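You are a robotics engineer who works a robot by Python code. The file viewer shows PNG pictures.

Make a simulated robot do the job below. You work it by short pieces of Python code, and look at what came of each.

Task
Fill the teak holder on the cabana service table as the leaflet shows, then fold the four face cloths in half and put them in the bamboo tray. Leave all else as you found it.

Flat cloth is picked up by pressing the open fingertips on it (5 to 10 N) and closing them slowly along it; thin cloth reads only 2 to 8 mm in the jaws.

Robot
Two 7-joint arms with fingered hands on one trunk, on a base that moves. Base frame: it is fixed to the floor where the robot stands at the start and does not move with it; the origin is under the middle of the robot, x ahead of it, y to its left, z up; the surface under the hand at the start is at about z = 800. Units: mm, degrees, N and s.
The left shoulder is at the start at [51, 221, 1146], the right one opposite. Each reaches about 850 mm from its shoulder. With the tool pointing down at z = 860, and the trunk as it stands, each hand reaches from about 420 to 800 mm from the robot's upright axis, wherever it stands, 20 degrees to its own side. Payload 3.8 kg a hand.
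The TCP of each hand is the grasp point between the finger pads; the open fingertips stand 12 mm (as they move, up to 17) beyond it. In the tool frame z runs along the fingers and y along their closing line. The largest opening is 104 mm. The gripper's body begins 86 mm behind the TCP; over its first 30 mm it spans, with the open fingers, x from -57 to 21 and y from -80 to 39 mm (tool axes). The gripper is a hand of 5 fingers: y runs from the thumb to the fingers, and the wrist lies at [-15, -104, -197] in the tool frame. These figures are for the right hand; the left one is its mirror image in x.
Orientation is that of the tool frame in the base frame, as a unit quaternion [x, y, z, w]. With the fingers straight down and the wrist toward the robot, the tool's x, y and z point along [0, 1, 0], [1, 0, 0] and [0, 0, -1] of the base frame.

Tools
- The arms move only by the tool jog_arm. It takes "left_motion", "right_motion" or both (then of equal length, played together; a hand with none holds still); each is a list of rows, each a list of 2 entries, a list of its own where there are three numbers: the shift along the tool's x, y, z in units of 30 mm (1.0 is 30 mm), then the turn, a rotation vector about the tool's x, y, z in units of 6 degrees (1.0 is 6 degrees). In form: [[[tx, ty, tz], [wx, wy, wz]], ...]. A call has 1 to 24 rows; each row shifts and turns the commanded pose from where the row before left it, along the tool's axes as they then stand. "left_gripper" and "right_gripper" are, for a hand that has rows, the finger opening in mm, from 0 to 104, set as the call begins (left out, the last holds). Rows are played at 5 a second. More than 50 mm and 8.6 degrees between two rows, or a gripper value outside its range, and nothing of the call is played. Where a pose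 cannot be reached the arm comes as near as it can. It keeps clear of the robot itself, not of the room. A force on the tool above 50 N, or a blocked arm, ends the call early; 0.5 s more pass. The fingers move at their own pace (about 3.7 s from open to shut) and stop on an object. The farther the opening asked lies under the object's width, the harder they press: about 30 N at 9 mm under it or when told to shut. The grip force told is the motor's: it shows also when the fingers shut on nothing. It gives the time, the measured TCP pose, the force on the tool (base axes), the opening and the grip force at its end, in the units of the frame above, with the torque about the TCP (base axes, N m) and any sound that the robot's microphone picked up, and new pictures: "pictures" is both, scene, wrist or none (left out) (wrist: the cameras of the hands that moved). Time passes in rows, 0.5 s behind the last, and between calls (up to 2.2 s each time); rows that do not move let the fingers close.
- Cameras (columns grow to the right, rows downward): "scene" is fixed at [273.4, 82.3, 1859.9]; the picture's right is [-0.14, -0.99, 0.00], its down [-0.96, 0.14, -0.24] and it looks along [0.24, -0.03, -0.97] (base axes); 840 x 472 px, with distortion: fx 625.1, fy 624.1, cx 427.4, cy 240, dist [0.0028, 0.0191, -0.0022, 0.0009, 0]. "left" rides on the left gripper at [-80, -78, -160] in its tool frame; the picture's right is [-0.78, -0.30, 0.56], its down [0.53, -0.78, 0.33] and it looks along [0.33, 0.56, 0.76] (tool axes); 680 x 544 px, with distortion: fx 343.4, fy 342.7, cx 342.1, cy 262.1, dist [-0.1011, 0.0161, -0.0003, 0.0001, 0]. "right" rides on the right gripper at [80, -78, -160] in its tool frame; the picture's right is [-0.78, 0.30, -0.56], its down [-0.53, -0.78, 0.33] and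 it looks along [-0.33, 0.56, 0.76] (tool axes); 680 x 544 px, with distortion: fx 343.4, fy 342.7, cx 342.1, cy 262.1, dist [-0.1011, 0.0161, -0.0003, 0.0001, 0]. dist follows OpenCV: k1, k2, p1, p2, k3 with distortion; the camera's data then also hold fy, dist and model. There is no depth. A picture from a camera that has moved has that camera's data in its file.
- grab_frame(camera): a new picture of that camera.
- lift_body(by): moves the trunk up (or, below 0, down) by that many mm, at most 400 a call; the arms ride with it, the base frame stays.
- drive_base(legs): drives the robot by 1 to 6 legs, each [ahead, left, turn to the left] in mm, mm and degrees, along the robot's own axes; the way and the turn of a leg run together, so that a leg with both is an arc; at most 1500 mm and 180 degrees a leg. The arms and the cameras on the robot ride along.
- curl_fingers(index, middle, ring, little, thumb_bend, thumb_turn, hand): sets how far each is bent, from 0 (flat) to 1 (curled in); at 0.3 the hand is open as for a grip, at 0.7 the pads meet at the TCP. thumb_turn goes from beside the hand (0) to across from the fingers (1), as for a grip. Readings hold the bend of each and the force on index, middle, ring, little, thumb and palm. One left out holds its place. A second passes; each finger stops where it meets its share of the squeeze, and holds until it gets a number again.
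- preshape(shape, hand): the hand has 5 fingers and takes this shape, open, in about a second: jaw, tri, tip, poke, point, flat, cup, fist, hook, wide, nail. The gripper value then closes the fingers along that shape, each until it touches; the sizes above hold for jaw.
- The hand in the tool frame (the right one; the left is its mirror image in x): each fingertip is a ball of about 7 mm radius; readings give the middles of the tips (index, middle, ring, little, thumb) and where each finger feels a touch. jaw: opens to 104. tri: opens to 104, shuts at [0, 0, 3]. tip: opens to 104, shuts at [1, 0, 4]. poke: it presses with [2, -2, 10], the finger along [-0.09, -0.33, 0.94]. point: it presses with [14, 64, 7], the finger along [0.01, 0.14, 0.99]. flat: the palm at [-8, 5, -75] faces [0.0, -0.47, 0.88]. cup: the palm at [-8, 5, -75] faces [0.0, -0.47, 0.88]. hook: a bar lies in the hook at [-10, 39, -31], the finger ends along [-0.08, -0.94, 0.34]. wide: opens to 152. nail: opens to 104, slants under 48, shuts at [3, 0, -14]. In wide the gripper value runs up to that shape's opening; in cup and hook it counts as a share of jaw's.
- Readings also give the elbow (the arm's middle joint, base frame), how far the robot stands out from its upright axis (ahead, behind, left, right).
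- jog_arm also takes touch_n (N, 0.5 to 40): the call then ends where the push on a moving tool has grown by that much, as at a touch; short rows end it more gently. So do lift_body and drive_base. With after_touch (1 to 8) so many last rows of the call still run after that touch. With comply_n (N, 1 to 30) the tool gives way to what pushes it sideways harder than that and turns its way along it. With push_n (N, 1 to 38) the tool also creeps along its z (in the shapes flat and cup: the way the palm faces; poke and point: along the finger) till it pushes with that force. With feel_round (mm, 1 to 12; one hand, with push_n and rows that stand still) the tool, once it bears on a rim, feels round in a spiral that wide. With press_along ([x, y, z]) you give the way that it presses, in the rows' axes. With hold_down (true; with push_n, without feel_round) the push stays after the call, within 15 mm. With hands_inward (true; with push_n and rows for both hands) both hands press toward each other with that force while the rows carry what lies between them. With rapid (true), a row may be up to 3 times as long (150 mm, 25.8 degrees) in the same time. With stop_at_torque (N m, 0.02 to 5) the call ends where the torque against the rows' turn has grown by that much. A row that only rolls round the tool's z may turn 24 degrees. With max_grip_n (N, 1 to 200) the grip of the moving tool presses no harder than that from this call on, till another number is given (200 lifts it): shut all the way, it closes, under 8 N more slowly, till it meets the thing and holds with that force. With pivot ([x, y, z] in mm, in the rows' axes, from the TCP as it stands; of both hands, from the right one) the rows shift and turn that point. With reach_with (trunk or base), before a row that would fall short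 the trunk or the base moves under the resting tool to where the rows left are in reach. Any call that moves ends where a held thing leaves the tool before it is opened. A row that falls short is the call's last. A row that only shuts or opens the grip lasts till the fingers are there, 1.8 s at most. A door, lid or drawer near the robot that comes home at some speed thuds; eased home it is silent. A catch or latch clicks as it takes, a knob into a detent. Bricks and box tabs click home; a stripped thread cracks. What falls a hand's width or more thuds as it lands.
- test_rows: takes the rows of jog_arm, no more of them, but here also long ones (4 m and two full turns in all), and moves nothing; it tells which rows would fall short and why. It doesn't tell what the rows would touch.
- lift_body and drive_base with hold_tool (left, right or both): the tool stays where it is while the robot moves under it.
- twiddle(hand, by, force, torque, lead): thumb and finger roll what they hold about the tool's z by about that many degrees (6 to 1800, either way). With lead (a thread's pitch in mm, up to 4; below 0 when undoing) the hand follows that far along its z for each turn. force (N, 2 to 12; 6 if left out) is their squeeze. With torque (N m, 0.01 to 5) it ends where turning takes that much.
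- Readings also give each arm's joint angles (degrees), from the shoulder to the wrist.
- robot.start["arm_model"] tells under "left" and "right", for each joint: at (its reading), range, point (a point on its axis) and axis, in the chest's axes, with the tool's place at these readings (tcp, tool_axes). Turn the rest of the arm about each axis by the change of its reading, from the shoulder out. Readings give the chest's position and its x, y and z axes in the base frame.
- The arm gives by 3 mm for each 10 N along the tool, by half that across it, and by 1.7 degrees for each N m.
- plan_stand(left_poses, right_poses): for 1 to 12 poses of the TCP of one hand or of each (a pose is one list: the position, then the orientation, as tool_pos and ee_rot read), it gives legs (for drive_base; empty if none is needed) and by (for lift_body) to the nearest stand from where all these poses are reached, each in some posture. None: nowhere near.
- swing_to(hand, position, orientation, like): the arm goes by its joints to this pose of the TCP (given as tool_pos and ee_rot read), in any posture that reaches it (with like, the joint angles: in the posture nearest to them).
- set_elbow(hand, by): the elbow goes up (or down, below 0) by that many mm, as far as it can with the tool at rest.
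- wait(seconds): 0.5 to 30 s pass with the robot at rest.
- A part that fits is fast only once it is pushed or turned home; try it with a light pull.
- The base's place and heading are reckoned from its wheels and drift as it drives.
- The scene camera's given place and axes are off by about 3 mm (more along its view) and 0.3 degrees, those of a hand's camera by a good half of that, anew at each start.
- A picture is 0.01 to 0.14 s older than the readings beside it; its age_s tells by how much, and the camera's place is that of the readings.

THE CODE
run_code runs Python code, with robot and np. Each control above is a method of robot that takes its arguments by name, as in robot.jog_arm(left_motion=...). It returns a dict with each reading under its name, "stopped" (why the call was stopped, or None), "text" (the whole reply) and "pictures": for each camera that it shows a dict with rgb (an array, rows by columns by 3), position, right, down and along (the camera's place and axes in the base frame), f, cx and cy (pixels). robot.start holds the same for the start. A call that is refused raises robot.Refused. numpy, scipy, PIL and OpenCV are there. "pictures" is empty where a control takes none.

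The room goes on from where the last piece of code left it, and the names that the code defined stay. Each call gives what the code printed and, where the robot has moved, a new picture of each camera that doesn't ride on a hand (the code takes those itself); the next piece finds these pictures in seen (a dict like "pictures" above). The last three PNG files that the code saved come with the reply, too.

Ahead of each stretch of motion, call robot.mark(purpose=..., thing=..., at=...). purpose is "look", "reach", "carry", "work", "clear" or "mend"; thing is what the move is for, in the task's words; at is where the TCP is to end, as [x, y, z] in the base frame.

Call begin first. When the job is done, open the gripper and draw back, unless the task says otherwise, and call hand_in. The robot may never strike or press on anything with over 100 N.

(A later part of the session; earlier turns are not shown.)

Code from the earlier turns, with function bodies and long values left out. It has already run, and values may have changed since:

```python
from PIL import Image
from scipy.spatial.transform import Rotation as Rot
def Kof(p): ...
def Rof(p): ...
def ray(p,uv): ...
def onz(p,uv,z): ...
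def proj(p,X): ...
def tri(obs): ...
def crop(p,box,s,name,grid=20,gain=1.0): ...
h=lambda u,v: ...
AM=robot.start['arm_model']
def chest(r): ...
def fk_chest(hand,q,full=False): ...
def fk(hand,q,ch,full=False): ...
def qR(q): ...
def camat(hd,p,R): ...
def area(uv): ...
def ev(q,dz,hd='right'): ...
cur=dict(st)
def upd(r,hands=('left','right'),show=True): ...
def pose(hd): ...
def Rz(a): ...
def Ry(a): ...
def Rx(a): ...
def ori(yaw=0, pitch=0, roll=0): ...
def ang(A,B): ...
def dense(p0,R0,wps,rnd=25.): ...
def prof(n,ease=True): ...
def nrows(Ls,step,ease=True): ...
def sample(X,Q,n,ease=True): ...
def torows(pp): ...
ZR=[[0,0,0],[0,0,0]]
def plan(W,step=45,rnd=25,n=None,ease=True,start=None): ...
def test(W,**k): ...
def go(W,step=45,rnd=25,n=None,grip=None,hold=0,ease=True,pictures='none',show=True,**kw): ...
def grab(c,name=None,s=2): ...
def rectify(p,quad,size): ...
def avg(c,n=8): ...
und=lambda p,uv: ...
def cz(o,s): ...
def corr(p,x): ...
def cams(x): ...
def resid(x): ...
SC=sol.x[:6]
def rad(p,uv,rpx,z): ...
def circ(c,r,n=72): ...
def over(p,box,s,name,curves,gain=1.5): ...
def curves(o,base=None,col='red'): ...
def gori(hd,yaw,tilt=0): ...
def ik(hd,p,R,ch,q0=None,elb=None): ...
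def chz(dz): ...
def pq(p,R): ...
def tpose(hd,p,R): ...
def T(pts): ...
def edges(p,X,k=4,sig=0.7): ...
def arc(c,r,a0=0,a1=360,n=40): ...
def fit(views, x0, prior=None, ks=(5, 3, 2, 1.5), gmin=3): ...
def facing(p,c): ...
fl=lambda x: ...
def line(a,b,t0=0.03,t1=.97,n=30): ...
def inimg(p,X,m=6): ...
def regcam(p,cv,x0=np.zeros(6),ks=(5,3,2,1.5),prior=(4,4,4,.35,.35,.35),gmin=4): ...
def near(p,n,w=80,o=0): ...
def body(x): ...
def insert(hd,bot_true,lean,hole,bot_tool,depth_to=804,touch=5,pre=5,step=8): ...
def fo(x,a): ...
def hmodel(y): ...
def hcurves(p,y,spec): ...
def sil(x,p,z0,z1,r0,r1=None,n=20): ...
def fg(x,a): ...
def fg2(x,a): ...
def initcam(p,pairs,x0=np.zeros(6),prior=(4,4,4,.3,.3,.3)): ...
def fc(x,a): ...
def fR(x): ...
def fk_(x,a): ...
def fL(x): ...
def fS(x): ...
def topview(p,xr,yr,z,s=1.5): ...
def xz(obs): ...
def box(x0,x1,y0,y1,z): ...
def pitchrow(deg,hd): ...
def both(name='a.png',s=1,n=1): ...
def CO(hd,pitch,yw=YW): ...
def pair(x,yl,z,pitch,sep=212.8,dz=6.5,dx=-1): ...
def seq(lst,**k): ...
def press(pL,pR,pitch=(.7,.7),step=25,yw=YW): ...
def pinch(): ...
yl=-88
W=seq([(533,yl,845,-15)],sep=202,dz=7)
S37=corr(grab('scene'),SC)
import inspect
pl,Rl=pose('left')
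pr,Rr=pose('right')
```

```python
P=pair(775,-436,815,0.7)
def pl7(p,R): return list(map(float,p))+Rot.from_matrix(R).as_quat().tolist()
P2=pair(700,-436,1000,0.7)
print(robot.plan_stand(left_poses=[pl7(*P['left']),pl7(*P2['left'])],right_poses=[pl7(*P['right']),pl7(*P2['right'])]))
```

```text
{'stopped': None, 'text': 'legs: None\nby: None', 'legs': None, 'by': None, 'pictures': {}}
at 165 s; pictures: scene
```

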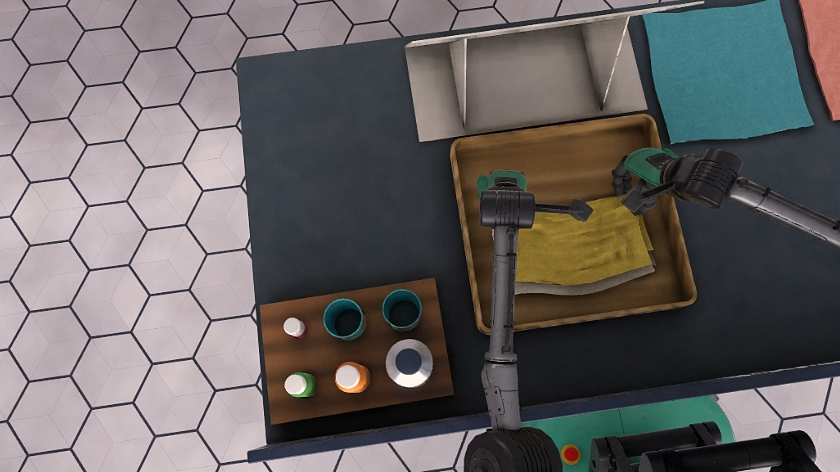

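```python
print(robot.plan_stand(left_poses=[pl7(*P['left'])],right_poses=[pl7(*P['right'])])['text'])
print(robot.plan_stand(left_poses=[pl7(*P['left'])])['text'])
print(robot.plan_stand(right_poses=[pl7(*P['right'])])['text'])
print(np.array(AM['left']['range']).T, np.array(AM['right']['range']).T)
for dz in (0,-50,-100,-150,-200):
    c,C=chz(dz); ch=(c+[-4.6,-540,0],C)
    for (x,z,pi) in((775,815,.7),(775,900,.7),(720,1000,.7)):
        Pq=pair(x,-436,z,pi); s=''
        for hd in('left','right'):
            q,e=ik(hd,*Pq[hd],ch); o=fk(hd,q,ch,True)[2]
            s+=f' | {hd} e={e:.1f} q={q.round(0)} elb={o[3].round(0)}'
        print(dz,x,z,s)
```

```text
legs: [[1050.0, -75.0, 0.0]]
by: -200.0
legs: [[0.0, 0.0, -90.0]]
by: -100.0
legs: [[0.0, -75.0, 0.0], [0.0, 0.0, 15.0]]
by: -200.0
[[ -66.  -23. -147.    2. -164. -115. -172.]
 [ 170.  147.  147.  144.  164.  115.  172.]] [[ -66.  -23. -147.    2. -164. -115. -172.]
 [ 170.  147.  147.  144.  164.  115.  172.]]
0 775 815  | left e=18.7 q=[ 80.  -4. -35.  11.  33. -41.  -2.] elb=[ 330. -356. 1081.] | right e=16.3 q=[ 82.  -3. -47.  11.  45. -41.  -1.] elb=[ 331. -726. 1084.]
0 775 900  | left e=8.8 q=[ 88.  -4. -31.  11.  31. -50.  -2.] elb=[ 336. -356. 1121.] | right e=7.2 q=[ 90.  -3. -49.  11.  49. -50.  -1.] elb=[ 337. -726. 1125.]
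0 720 1000  | left e=0.0 q=[ 78.   6. -29.  54.  27. -79.   9.] elb=[ 329. -303. 1072.] | right e=0.0 q=[ 88.  16. -55.  54.  50. -73.  18.] elb=[ 331. -820. 1111.]
-50 775 815  | left e=2.6 q=[ 88.  -5. -30.  11.  30. -49.  -3.] elb=[ 347. -357. 1055.] | right e=0.7 q=[ 90.  -2. -55.  11.  54. -48.  -1.] elb=[ 347. -726. 1058.]
-50 775 900  | left e=0.0 q=[ 91.  -2. -29.  21.  29. -61.   0.] elb=[ 350. -345. 1072.] | right e=0.0 q=[ 94.   3. -56.  24.  53. -59.   5.] elb=[ 351. -754. 1079.]
-50 720 1000  | left e=0.0 q=[ 85.   6. -28.  56.  28. -86.   9.] elb=[ 346. -302. 1040.] | right e=0.0 q=[ 94.  17. -53.  56.  51. -79.  18.] elb=[ 345. -823. 1079.]
-100 775 815  | left e=0.0 q=[ 84.   1. -29.  35.  26. -64.   4.] elb=[ 355. -326.  971.] | right e=0.0 q=[ 90.   9. -57.  37.  50. -60.  11.] elb=[ 359. -783.  993.]
-100 775 900  | left e=0.0 q=[ 93.   1. -29.  33.  28. -71.   3.] elb=[ 362. -329. 1015.] | right e=0.0 q=[ 98.   8. -55.  35.  52. -67.   9.] elb=[ 363. -777. 1035.]
-100 720 1000  | left e=0.0 q=[ 92.   6. -28.  56.  29. -91.  10.] elb=[ 362. -303. 1014.] | right e=0.0 q=[101.  16. -51.  56.  52. -84.  18.] elb=[ 358. -820. 1051.]
-150 775 815  | left e=0.0 q=[ 87.   3. -29.  44.  26. -73.   6.] elb=[ 368. -315.  922.] | right e=0.0 q=[ 95.  12. -55.  45.  50. -67.  14.] elb=[ 371. -800.  953.]
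-150 775 900  | left e=0.0 q=[ 98.   2. -28.  38.  28. -78.   5.] elb=[ 376. -324.  978.] | right e=0.0 q=[104.   9. -53.  38.  52. -74.  11.] elb=[ 375. -784. 1002.]
-150 720 1000  | left e=0.0 q=[101.   5. -27.  54.  30. -95.  10.] elb=[ 376. -307.  994.] | right e=0.0 q=[109.  15. -50.  54.  53. -89.  17.] elb=[ 369. -813. 1027.]
-200 775 815  | left e=0.0 q=[ 92.   4. -28.  49.  27. -80.   7.] elb=[ 383. -311.  885.] | right e=0.0 q=[100.  14. -53.  49.  50. -74.  15.] elb=[ 384. -808.  918.]
-200 775 900  | left e=0.0 q=[105.   2. -28.  38.  29. -83.   5.] elb=[ 388. -324.  951.] | right e=0.0 q=[111.   9. -52.  38.  52. -79.  11.] elb=[ 385. -783.  974.]
-200 720 1000  | left e=0.0 q=[111.   4. -26.  49.  31. -98.   9.] elb=[ 385. -314.  980.] | right e=0.0 q=[118.  12. -49.  48.  54. -92.  15.] elb=[ 377. -800. 1009.]
at 165 s; pictures: scene
```

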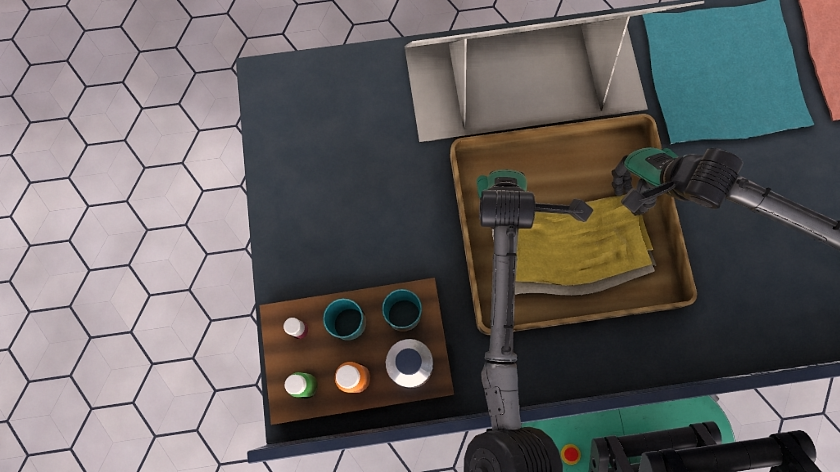

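```python
for dz in (96,0,-95):
    c,C=chz(dz); ch=(c+[-4.6,-540,0],C)
    for (x,z,pi) in((620,960,0),(640,1000,0),(690,920,0),(640,1000,10)):
        Pq=pair(x,-441,z,pi); s=''
        for hd in('left','right'):
            q,e=ik(hd,*Pq[hd],ch); o=fk(hd,q,ch,True)[2]
            s+=f' | {hd} e={e:.1f} q={q.round(0)} elb={o[3].round(0)}'
        print(dz,x,z,s)
S=corr(avg('scene',6),SC)
crop(S,(590,0,840,160),5.5,'b.png',gain=1.3)
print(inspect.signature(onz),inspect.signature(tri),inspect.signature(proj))
```

```text
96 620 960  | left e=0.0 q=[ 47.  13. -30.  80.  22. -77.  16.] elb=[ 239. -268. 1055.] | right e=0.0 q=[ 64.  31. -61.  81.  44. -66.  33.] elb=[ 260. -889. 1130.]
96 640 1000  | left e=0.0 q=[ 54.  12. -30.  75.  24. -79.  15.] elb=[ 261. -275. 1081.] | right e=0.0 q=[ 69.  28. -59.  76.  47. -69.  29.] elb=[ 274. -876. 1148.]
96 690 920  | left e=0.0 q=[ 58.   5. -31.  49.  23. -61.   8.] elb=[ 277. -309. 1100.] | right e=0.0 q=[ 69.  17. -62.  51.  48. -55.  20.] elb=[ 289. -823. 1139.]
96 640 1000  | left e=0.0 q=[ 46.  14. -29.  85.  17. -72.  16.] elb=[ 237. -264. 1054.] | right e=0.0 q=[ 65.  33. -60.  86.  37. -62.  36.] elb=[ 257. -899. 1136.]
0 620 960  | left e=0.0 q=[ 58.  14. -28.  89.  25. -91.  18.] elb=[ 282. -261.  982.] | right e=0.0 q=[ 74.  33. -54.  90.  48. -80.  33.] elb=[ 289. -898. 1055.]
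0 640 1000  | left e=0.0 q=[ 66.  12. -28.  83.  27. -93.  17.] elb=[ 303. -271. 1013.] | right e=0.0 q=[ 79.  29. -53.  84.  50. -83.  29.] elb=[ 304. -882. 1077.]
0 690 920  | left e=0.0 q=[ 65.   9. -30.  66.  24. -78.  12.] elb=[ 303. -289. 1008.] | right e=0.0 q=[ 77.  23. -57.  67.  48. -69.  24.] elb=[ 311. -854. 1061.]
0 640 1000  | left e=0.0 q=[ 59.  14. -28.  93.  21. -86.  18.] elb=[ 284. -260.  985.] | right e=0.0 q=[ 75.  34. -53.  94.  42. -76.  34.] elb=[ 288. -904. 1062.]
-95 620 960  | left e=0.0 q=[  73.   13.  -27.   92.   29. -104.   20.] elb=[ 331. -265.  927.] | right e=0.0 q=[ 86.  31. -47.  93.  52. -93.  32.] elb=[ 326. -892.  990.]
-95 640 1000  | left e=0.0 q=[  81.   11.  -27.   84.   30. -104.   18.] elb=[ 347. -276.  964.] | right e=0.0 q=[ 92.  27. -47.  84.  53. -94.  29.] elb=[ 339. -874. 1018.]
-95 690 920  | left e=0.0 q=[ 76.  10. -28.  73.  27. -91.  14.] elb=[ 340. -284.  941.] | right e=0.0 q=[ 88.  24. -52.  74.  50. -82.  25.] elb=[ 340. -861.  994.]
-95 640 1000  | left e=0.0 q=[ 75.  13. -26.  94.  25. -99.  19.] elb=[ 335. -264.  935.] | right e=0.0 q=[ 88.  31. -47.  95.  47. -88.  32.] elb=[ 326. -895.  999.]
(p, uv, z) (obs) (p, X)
at 165 s; pictures: b.png
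```

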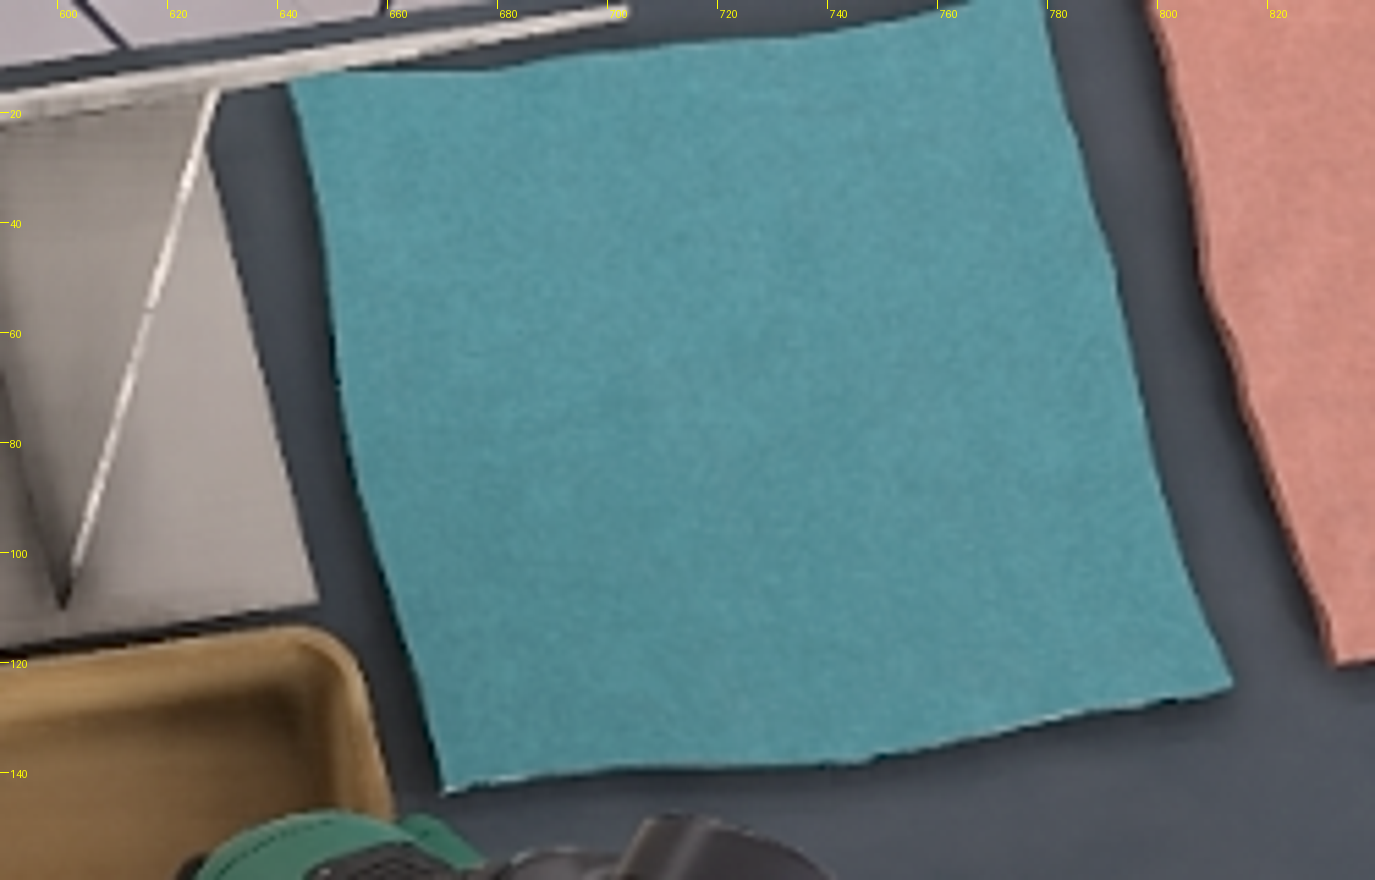

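```python
pl,Rl=pose('left'); pr,Rr=pose('right')
T=pair(640,-278,965,0,sep=203)
W={'left':[(pl+[8,0,55],Rl),T['left']],'right':[(pr+[8,0,55],Rr),T['right']]}
test(W,step=35)
robot.mark(purpose='clear',thing='yellow face cloth',at=[640,-278,965])
r=go(W,step=35)
print(cur['left_elbow'],cur['right_elbow'])
crop(corr(avg('scene',4),SC),(430,100,730,360),4.5,'b.png',gain=1.3)
a,b=both('a.png',1,3)
```

```text
10 rows: every row is in reach
left fingertips at the last pose, as now bent (base frame): [[658.0, -291.0, 961.0], [662.0, -273.0, 961.0], [639.0, -252.0, 1021.0], [640.0, -240.0, 1027.0], [620.0, -274.0, 962.0]]
right fingertips at the last pose, as now bent (base frame): [[658.0, -467.0, 967.0], [661.0, -485.0, 967.0], [638.0, -507.0, 1027.0], [640.0, -518.0, 1033.0], [619.0, -485.0, 968.0]]
t 167.3 stopped: None | base [-4.6, -373.7, -0.1] chest [-18.1, -371.9, 1248.0]
  left {'tool_pos': [640.7, -278.3, 964.6], 'contact_force': [0.0, -0.1, 0.1], 'moment': [0.01, 0.0, 0.01], 'opening': 27.8, 'finger_force': 0.2, 'finger forces': [0.1, 0.0, 0.0, 0.0, 0.0, 0.0], 'joint angles': [52.2, 12.1, -33.9, 72.4, 24.0, -74.2, 16.6]}
  right {'tool_pos': [639.6, -480.7, 971.5], 'contact_force': [-0.2, -0.2, 0.2], 'moment': [0.03, -0.03, 0.0], 'opening': 29.4, 'finger_force': 0.0, 'finger forces': [0.1, 0.1, 0.1, 0.1, 0.0, 0.0], 'joint angles': [67.0, 27.7, -62.1, 74.4, 46.1, -64.8, 30.3]}
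[255.8, -105.0, 1076.2] [272.0, -704.9, 1140.0]
at 167 s; pictures: scene, b.png, a.png
```

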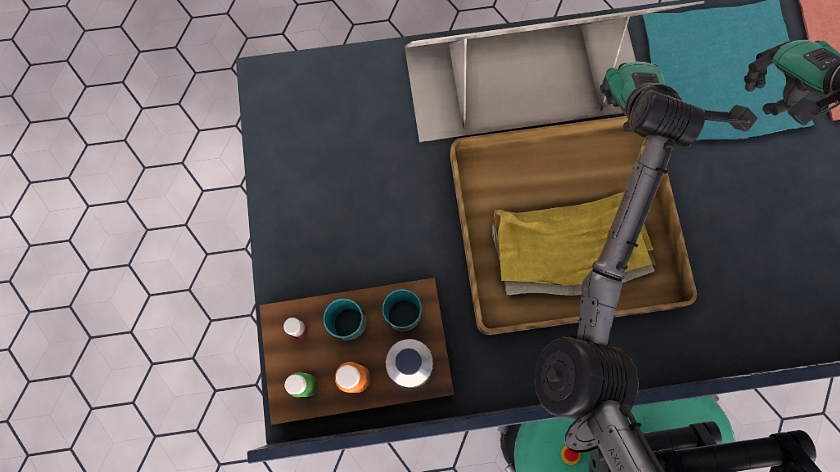

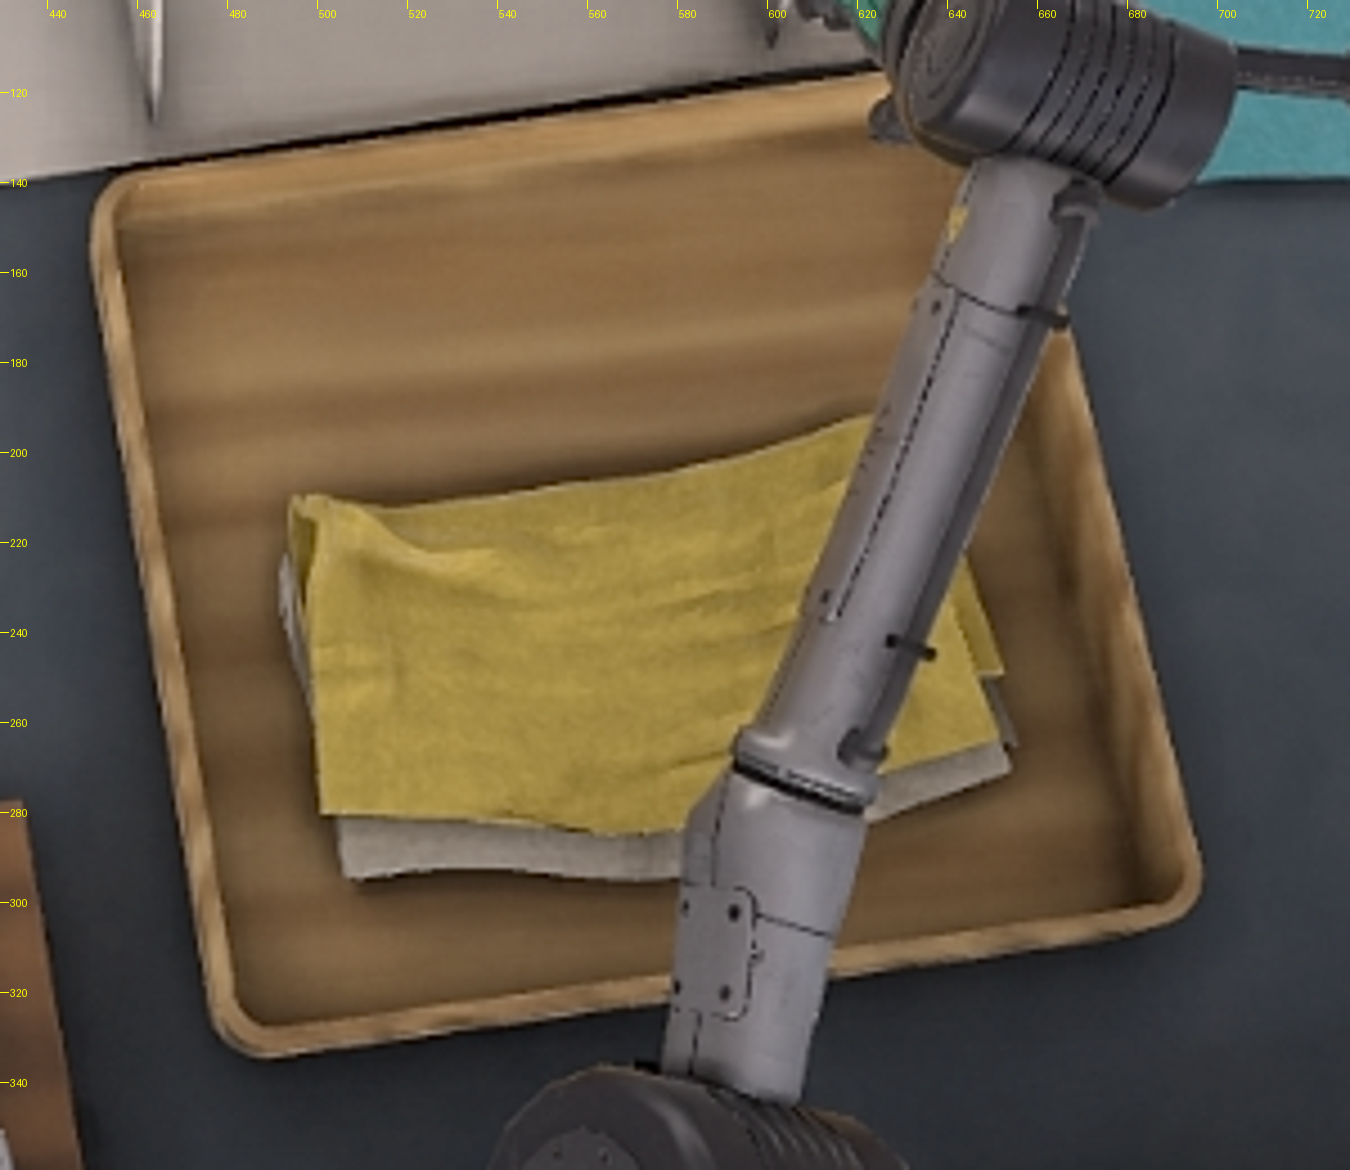

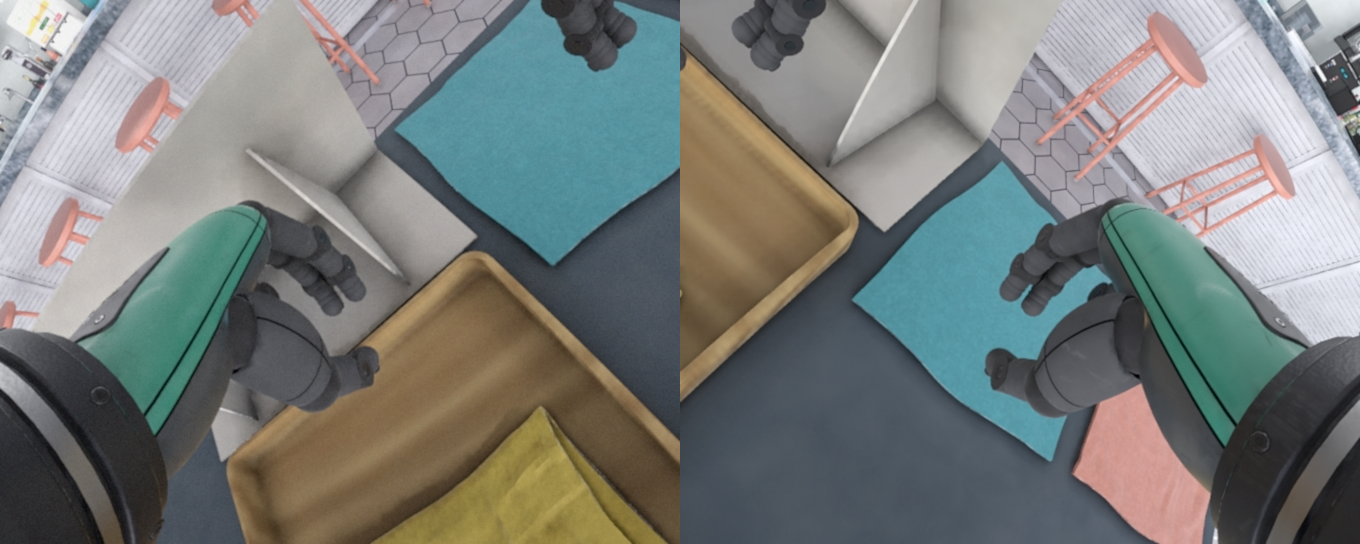

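```python
A0,B0=a,b
robot.mark(purpose='reach',thing='teal face cloth',at=[640,-446,965])
r=upd(robot.drive_base(legs=[[0,-168,0]]))
if not r['stopped']:
    r=upd(robot.lift_body(by=-178,hold_tool='both'))
print(cur['left_elbow'],cur['right_elbow'],cur['stands out'])
a,b=both('a.png',1,4)
im=Image.new('RGB',(1400,760))
im.paste(topview(a,(600,960),(-700,-360),803,2),(0,0)); im.paste(topview(b,(600,960),(-700,-360),811,2),(700,0)); im.save('b.png')
```

```text
t 169.4 stopped: None | base [0.4, -539.2, 0.1] chest [-17.5, -540.1, 1248.2]
  left {'tool_pos': [641.6, -445.8, 964.7], 'contact_force': [-0.2, -0.2, -0.1], 'moment': [0.01, -0.04, 0.01], 'opening': 27.8, 'finger_force': 0.1, 'finger forces': [0.0, 0.0, 0.0, 0.0, 0.1, 0.0], 'joint angles': [52.2, 12.2, -33.9, 72.4, 24.1, -74.2, 16.5]}
  right {'tool_pos': [640.7, -648.7, 971.0], 'contact_force': [-0.5, -0.5, -0.1], 'moment': [0.06, -0.09, 0.01], 'opening': 29.4, 'finger_force': 0.2, 'finger forces': [0.0, 0.0, 0.0, 0.1, 0.0, 0.1], 'joint angles': [67.0, 27.6, -62.1, 74.3, 46.1, -64.8, 30.3]}
t 172.8 stopped: None | base [0.3, -538.9, 0.1] chest [41.2, -538.0, 1063.9]
  left {'tool_pos': [641.5, -444.3, 965.3], 'contact_force': [-0.2, 0.0, 0.1], 'moment': [0.0, -0.03, 0.01], 'opening': 27.8, 'finger_force': 0.2, 'finger forces': [0.1, 0.0, 0.0, 0.0, 0.0, 0.0], 'joint angles': [76.1, 11.7, -27.3, 88.8, 28.1, -102.7, 19.5]}
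  right {'tool_pos': [640.7, -647.5, 972.4], 'contact_force': [0.2, -0.5, 0.1], 'moment': [0.07, 0.02, 0.04], 'opening': 29.4, 'finger_force': 0.1, 'finger forces': [0.0, 0.0, 0.0, 0.0, 0.0, 0.0], 'joint angles': [90.8, 30.7, -51.1, 89.7, 53.7, -90.5, 32.7]}
[345.0, -269.7, 939.1] [340.1, -887.9, 1008.9] [700.0, 360.0, 340.0, 430.0]
at 173 s; pictures: scene, a.png, b.png
```

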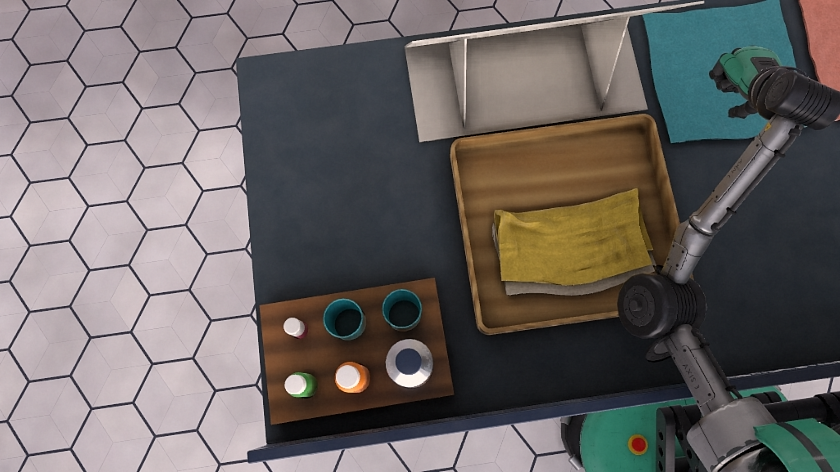

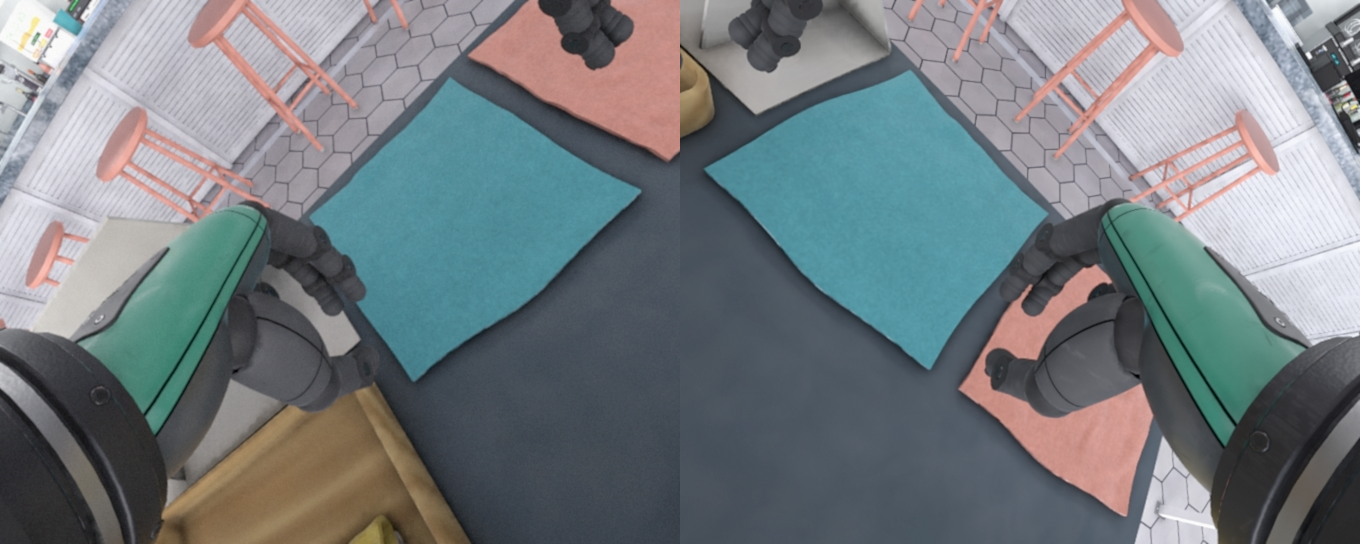

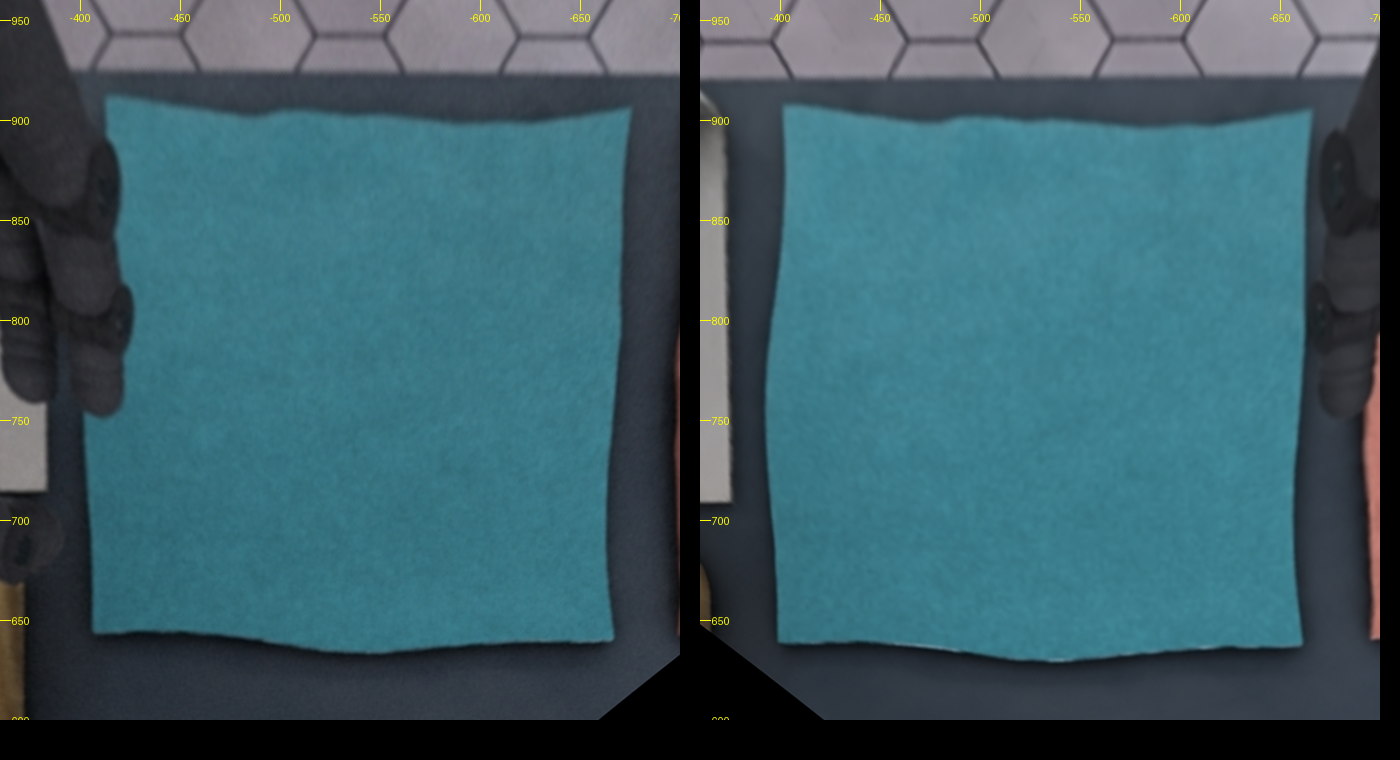

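```python
print('top',tri([(a,(107,217)),(S,(703.5,2.5))]))
print('bottom',tri([(A0,(376,147)),(B0,(304,143)),(b,(209,53))]), tri([(B0,(304,143)),(b,(209,53))]))
crop(a,(40,170,240,330),5,'a.png',gain=1.3)
```

```text
top (array([ 758.8, -381.6, 1062.7]), [1.2, 1.2])
bottom (array([ 890.2, -375.8,  822.9]), [3.2, 5.2, 2.1]) (array([ 903.3, -369.9,  812.2]), [2.3, 2.3])
at 173 s; pictures: a.png
```

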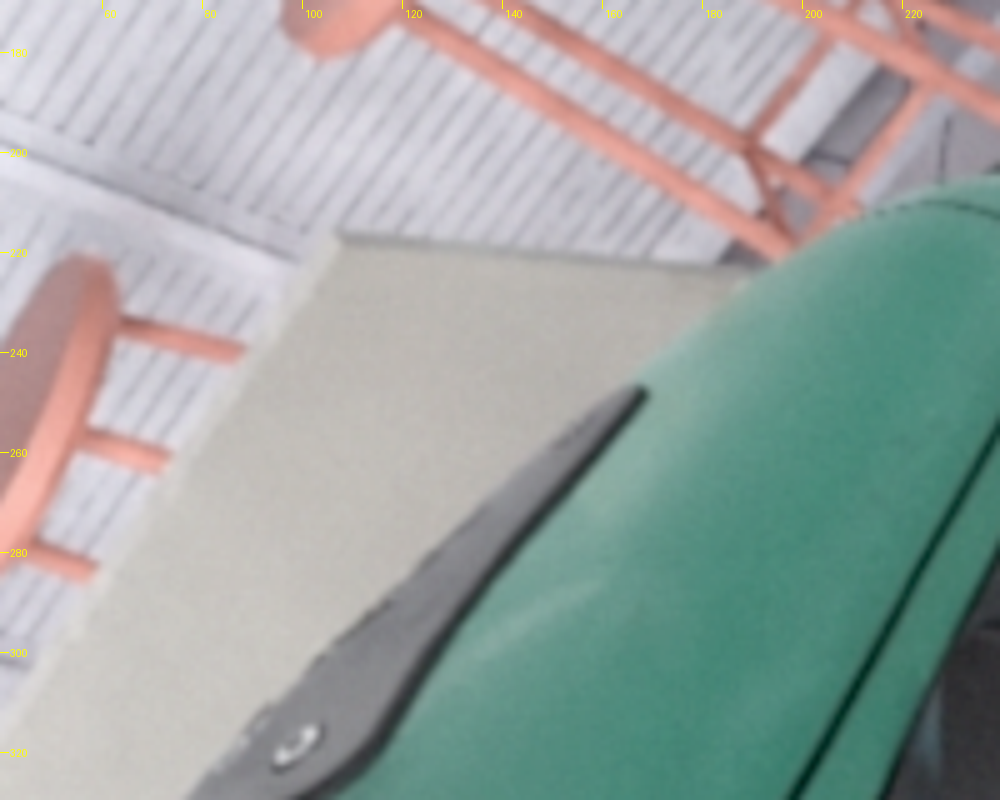

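```python
pL=np.array([780,-430,821.]); pR=np.array([773,-636,827.])
W={'left':[(pL+[-8,0,16],CO('left',.7)),(pL,CO('left',.7))],'right':[(pR+[-8,0,16],CO('right',.7)),(pR,CO('right',.7))]}
test(W,step=30,rnd=10)
robot.mark(purpose='reach',thing='teal face cloth',at=[780,-430,813])
r=go(W,step=30,rnd=10,grip={'left':51,'right':51})
print(cur['left_elbow'],cur['right_elbow'])
assert not r['stopped']
a,b=both('a.png',1,3)
im=Image.new('RGB',(1400,760))
im.paste(topview(a,(600,960),(-700,-360),803,2),(0,0)); im.paste(topview(b,(600,960),(-700,-360),811,2),(700,0)); im.save('b.png')
```

```text
9 rows: every row is in reach
left fingertips at the last pose, as now bent (base frame): [[797.0, -444.0, 817.0], [801.0, -426.0, 817.0], [777.0, -405.0, 877.0], [779.0, -394.0, 883.0], [759.0, -426.0, 817.0]]
right fingertips at the last pose, as now bent (base frame): [[791.0, -623.0, 822.0], [794.0, -641.0, 822.0], [770.0, -662.0, 882.0], [772.0, -673.0, 888.0], [752.0, -640.0, 823.0]]
t 175.0 stopped: None | base [0.4, -538.9, 0.1] chest [42.1, -537.9, 1061.5]
  left {'tool_pos': [779.4, -430.2, 819.8], 'contact_force': [0.0, 0.2, 0.2], 'moment': [-0.03, 0.0, -0.01], 'opening': 49.9, 'finger_force': 0.1, 'finger forces': [0.0, 0.0, 0.0, 0.0, 0.1, 0.0], 'joint angles': [84.4, 3.4, -32.3, 38.5, 28.9, -65.0, 5.0]}
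  right {'tool_pos': [773.0, -635.0, 826.0], 'contact_force': [-0.3, -0.4, 0.2], 'moment': [0.05, -0.05, 0.02], 'opening': 50.1, 'finger_force': 0.1, 'finger forces': [0.0, 0.0, 0.1, 0.0, 0.0, 0.0], 'joint angles': [89.1, 11.0, -55.6, 43.9, 47.0, -62.4, 14.9]}
[362.9, -313.9, 972.0] [365.9, -790.2, 987.9]
at 175 s; pictures: scene, a.png, b.png
```

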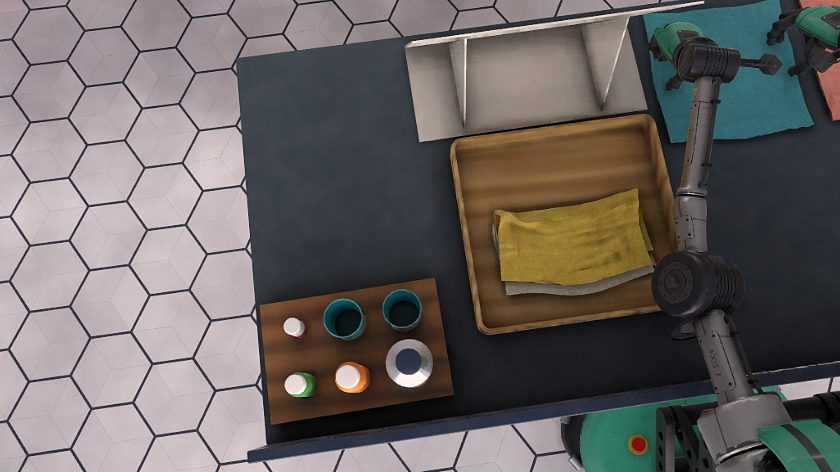

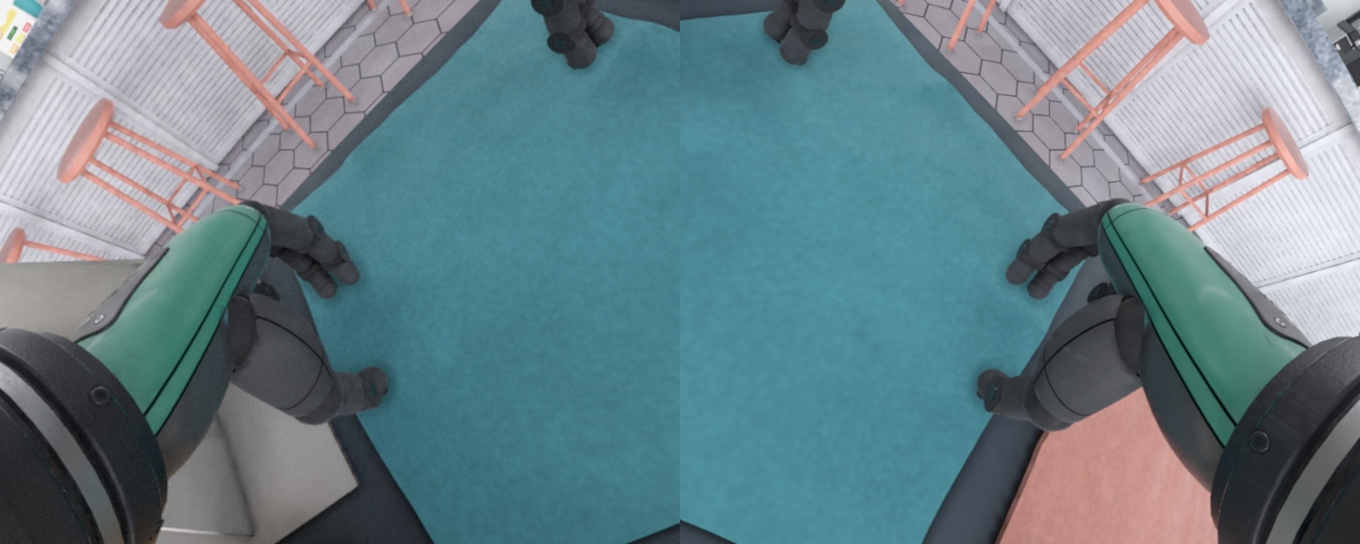

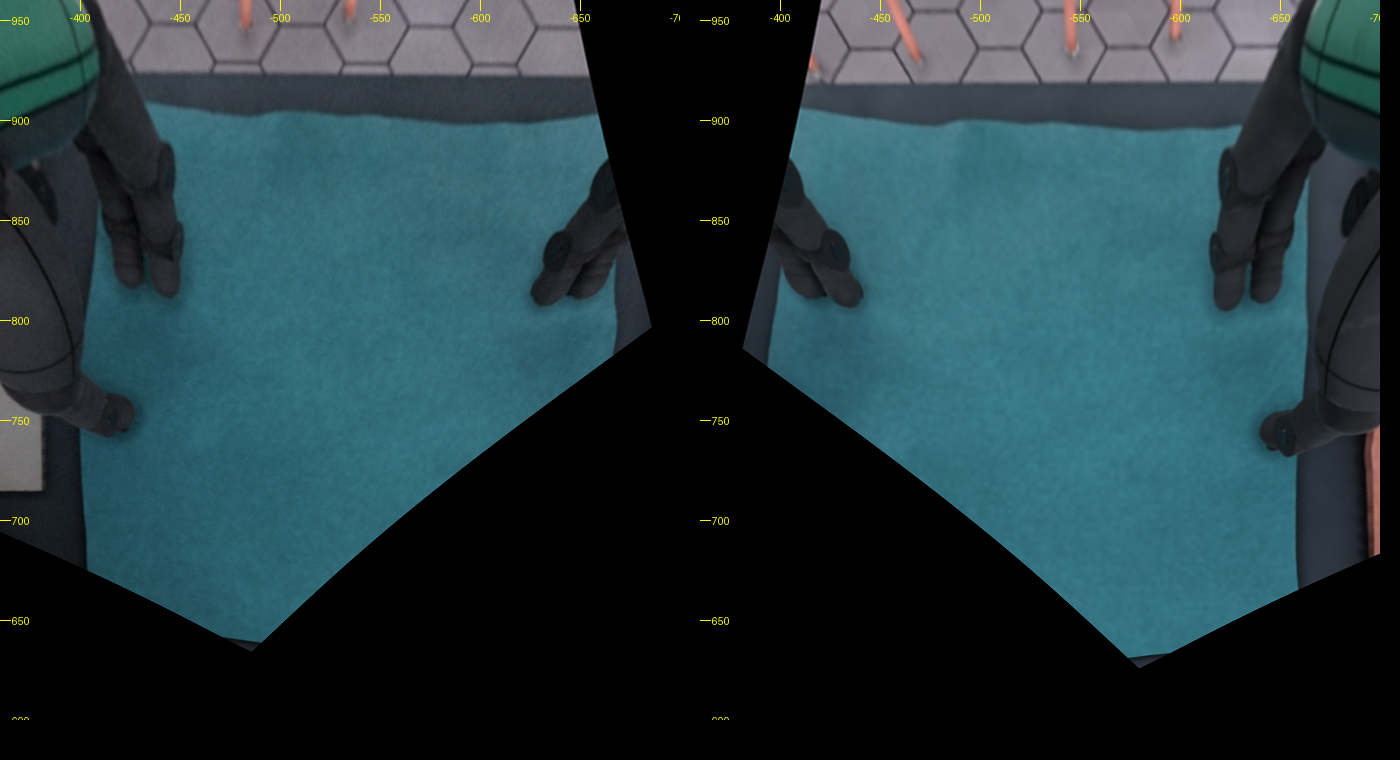

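```python
robot.mark(purpose='reach',thing='teal face cloth',at=[780,-430,812])
r=upd(robot.jog_arm(left_motion=[ZR]*6,right_motion=[ZR]*6,push_n=7))
for hd in('left','right'):
    p,R=pose(hd)
    print(hd,'load offset x',round(-1000*cur[hd+'_moment'][1]/cur[hd+'_contact_force'][2],1),'y',round(1000*cur[hd+'_moment'][0]/cur[hd+'_contact_force'][2],1), cur[hd+'_fingertips'], r.get(hd+'_touch'))
    print((np.array(cur[hd+'_fingertips'])@R.T+p).round(1)[[0,1,4]].tolist())
```

```text
t 176.7 stopped: None | base [0.4, -538.9, 0.2] chest [40.2, -537.8, 1061.6]
  left {'tool_pos': [779.9, -430.1, 815.1], 'contact_force': [0.7, 1.3, 7.5], 'moment': [0.05, -0.01, 0.04], 'opening': 49.9, 'finger_force': 0.1, 'finger forces': [0.1, 0.0, 0.1, 0.0, 0.0, 0.1], 'joint angles': [83.9, 3.3, -32.3, 37.8, 28.7, -63.6, 4.9]}
  right {'tool_pos': [772.2, -635.6, 817.8], 'contact_force': [0.3, -1.2, 8.7], 'moment': [-0.02, 0.03, -0.04], 'opening': 49.9, 'finger_force': 0.1, 'finger forces': [0.0, 0.1, 0.0, 0.0, 0.0, 0.0], 'joint angles': [88.3, 10.8, -55.6, 43.3, 46.6, -61.2, 14.8]}
left load offset x 1.3 y 6.7 [[-9.2, 31.4, 4.1], [9.4, 31.9, 4.2], [25.2, -7.4, -55.5], [36.3, -7.9, -62.9], [0.5, -32.4, 2.8]] None
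[[808.7, -445.7, 811.5], [813.1, -427.6, 811.4], [748.4, -422.8, 811.8]]
right load offset x -3.4 y -2.3 [[8.7, 31.7, 3.9], [-8.6, 32.1, 3.9], [-25.7, -6.3, -55.9], [-36.0, -7.8, -61.5], [-0.2, -33.0, 3.4]] None
[[801.4, -620.5, 814.3], [805.4, -637.3, 814.4], [740.0, -642.7, 813.9]]
at 177 s; pictures: scene
```

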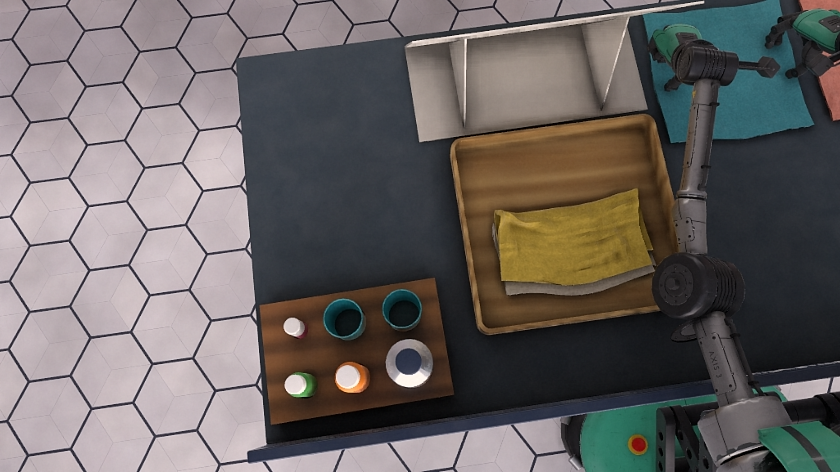

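```python
print(pitchrow(.15,'left'), 'check sign:', (pose('left')[1]@Rot.from_rotvec(np.radians(np.array(pitchrow(5,'left')[1])*6)).as_matrix())[:,2])
robot.mark(purpose='work',thing='teal face cloth',at=[780,-430,813])
r=upd(robot.jog_arm(left_motion=[pitchrow(.15,'left')]+[ZR]*10,right_motion=[ZR]*11,left_gripper=0,right_gripper=0,push_n=7,max_grip_n=26))
for hd in('left','right'): print(hd,cur[hd+'_fingertips'],r.get(hd+'_touch'))
a,b=both('a.png',1,3)
```

```text
[[0, 0, 0], [-0.025, -0.0, -0.0]] check sign: [ 0.1 -0.  -1. ]
t 179.5 stopped: None | base [0.4, -539.0, 0.2] chest [40.7, -537.5, 1061.6]
  left {'tool_pos': [780.4, -430.6, 815.5], 'contact_force': [2.5, -0.4, 9.2], 'moment': [-0.05, -0.05, 0.05], 'opening': 1.6, 'finger_force': 25.9, 'finger forces': [0.1, 0.1, 0.0, 0.0, 0.0, 0.0], 'joint angles': [83.2, 3.7, -32.3, 39.4, 28.5, -63.5, 5.3]}
  right {'tool_pos': [772.8, -634.4, 817.3], 'contact_force': [2.6, -0.2, 6.9], 'moment': [0.07, -0.08, 0.0], 'opening': 3.7, 'finger_force': 26.8, 'finger forces': [0.0, 0.0, 0.0, 0.1, 0.0, 0.1], 'joint angles': [88.1, 10.9, -55.5, 43.6, 46.4, -60.9, 15.4]}
left [[-9.3, 2.1, 3.8], [9.1, 4.3, 1.3], [25.3, -5.5, -66.4], [37.3, -6.3, -69.8], [-1.8, 1.1, -1.9]] None
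right [[10.8, 2.4, 2.4], [-6.9, 1.3, 2.0], [-24.2, -6.8, -63.8], [-36.2, -8.7, -68.2], [2.1, -13.6, 1.1]] None
at 180 s; pictures: scene, a.png
```

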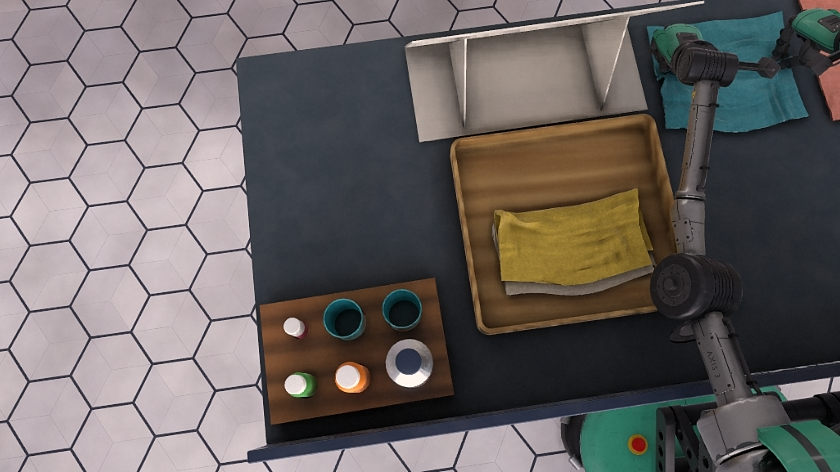

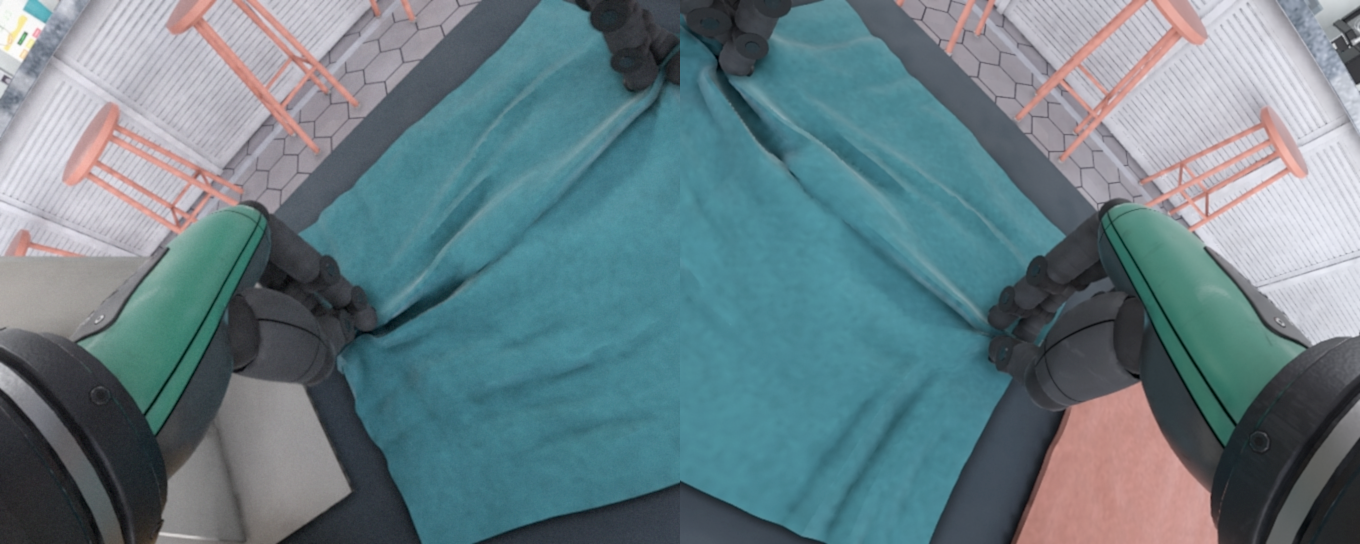

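```python
im=Image.new('RGB',(1400,1300))
im.paste(crop(a,(280,250,420,380),5,None,gain=1.8),(0,0)); im.paste(crop(b,(0,0,140,130),5,None,gain=1.8),(700,0))
im.paste(crop(b,(260,260,400,390),5,None,gain=1.8),(0,650)); im.paste(crop(a,(540,0,680,130),5,None,gain=1.8),(700,650)); im.save('a.png')
print(cur['left_bend'],cur['right_bend'])
print(r['text'])
```

```text
[0.71, 0.72, 1.0, 1.0, 0.69, 1.0] [0.71, 0.72, 1.0, 1.0, 0.62, 1.0]
t: 179.5
left_tool_pos: [780.4, -430.6, 815.5]
left_ee_rot: [0.778, 0.629, 0.008, 0.01]
left_contact_force: [2.5, -0.4, 9.2]
left_mean force: [1.45, -0.77, 6.73]
left_moment: [-0.05, -0.05, 0.05]
left_opening: 1.6
left_finger_force: 25.9
left_shape: tri
left_bend: [0.71, 0.72, 1.0, 1.0, 0.69, 1.0]
left_finger forces: [0.1, 0.1, 0.0, 0.0, 0.0, 0.0]
left_fingertips: [[-9.3, 2.1, 3.8], [9.1, 4.3, 1.3], [25.3, -5.5, -66.4], [37.3, -6.3, -69.8], [-1.8, 1.1, -1.9]]
left_joint angles: [83.2, 3.7, -32.3, 39.4, 28.5, -63.5, 5.3]
left_elbow: [360.9, -313.0, 967.0]
right_tool_pos: [772.8, -634.4, 817.3]
right_ee_rot: [0.631, 0.776, 0.007, 0.006]
right_contact_force: [2.6, -0.2, 6.9]
right_mean force: [1.32, 0.63, 6.29]
right_moment: [0.07, -0.08, 0.0]
right_opening: 3.7
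right_finger_force: 26.8
right_shape: tri
right_bend: [0.71, 0.72, 1.0, 1.0, 0.62, 1.0]
right_finger forces: [0.0, 0.0, 0.0, 0.1, 0.0, 0.1]
right_fingertips: [[10.8, 2.4, 2.4], [-6.9, 1.3, 2.0], [-24.2, -6.8, -63.8], [-36.2, -8.7, -68.2], [2.1, -13.6, 1.1]]
right_joint angles: [88.1, 10.9, -55.5, 43.6, 46.4, -60.9, 15.4]
right_elbow: [365.0, -789.1, 982.9]
left joints allow a turn about the tool's z of: [20.0, -40.0]
right joints allow a turn about the tool's z of: [40.0, -20.0]
trunk travel left (down, up): [-141.0, 315.0]
robot x, y, heading: [0.4, -539.0, 0.2]
stands out: [830.0, 360.0, 340.0, 350.0]
chest position: [40.7, -537.5, 1061.6]
chest axes: [[0.9668, 0.0026, -0.2556], [-0.0028, 1.0, -0.0004], [0.2556, 0.0011, 0.9668]]
at 180 s; pictures: a.png
```

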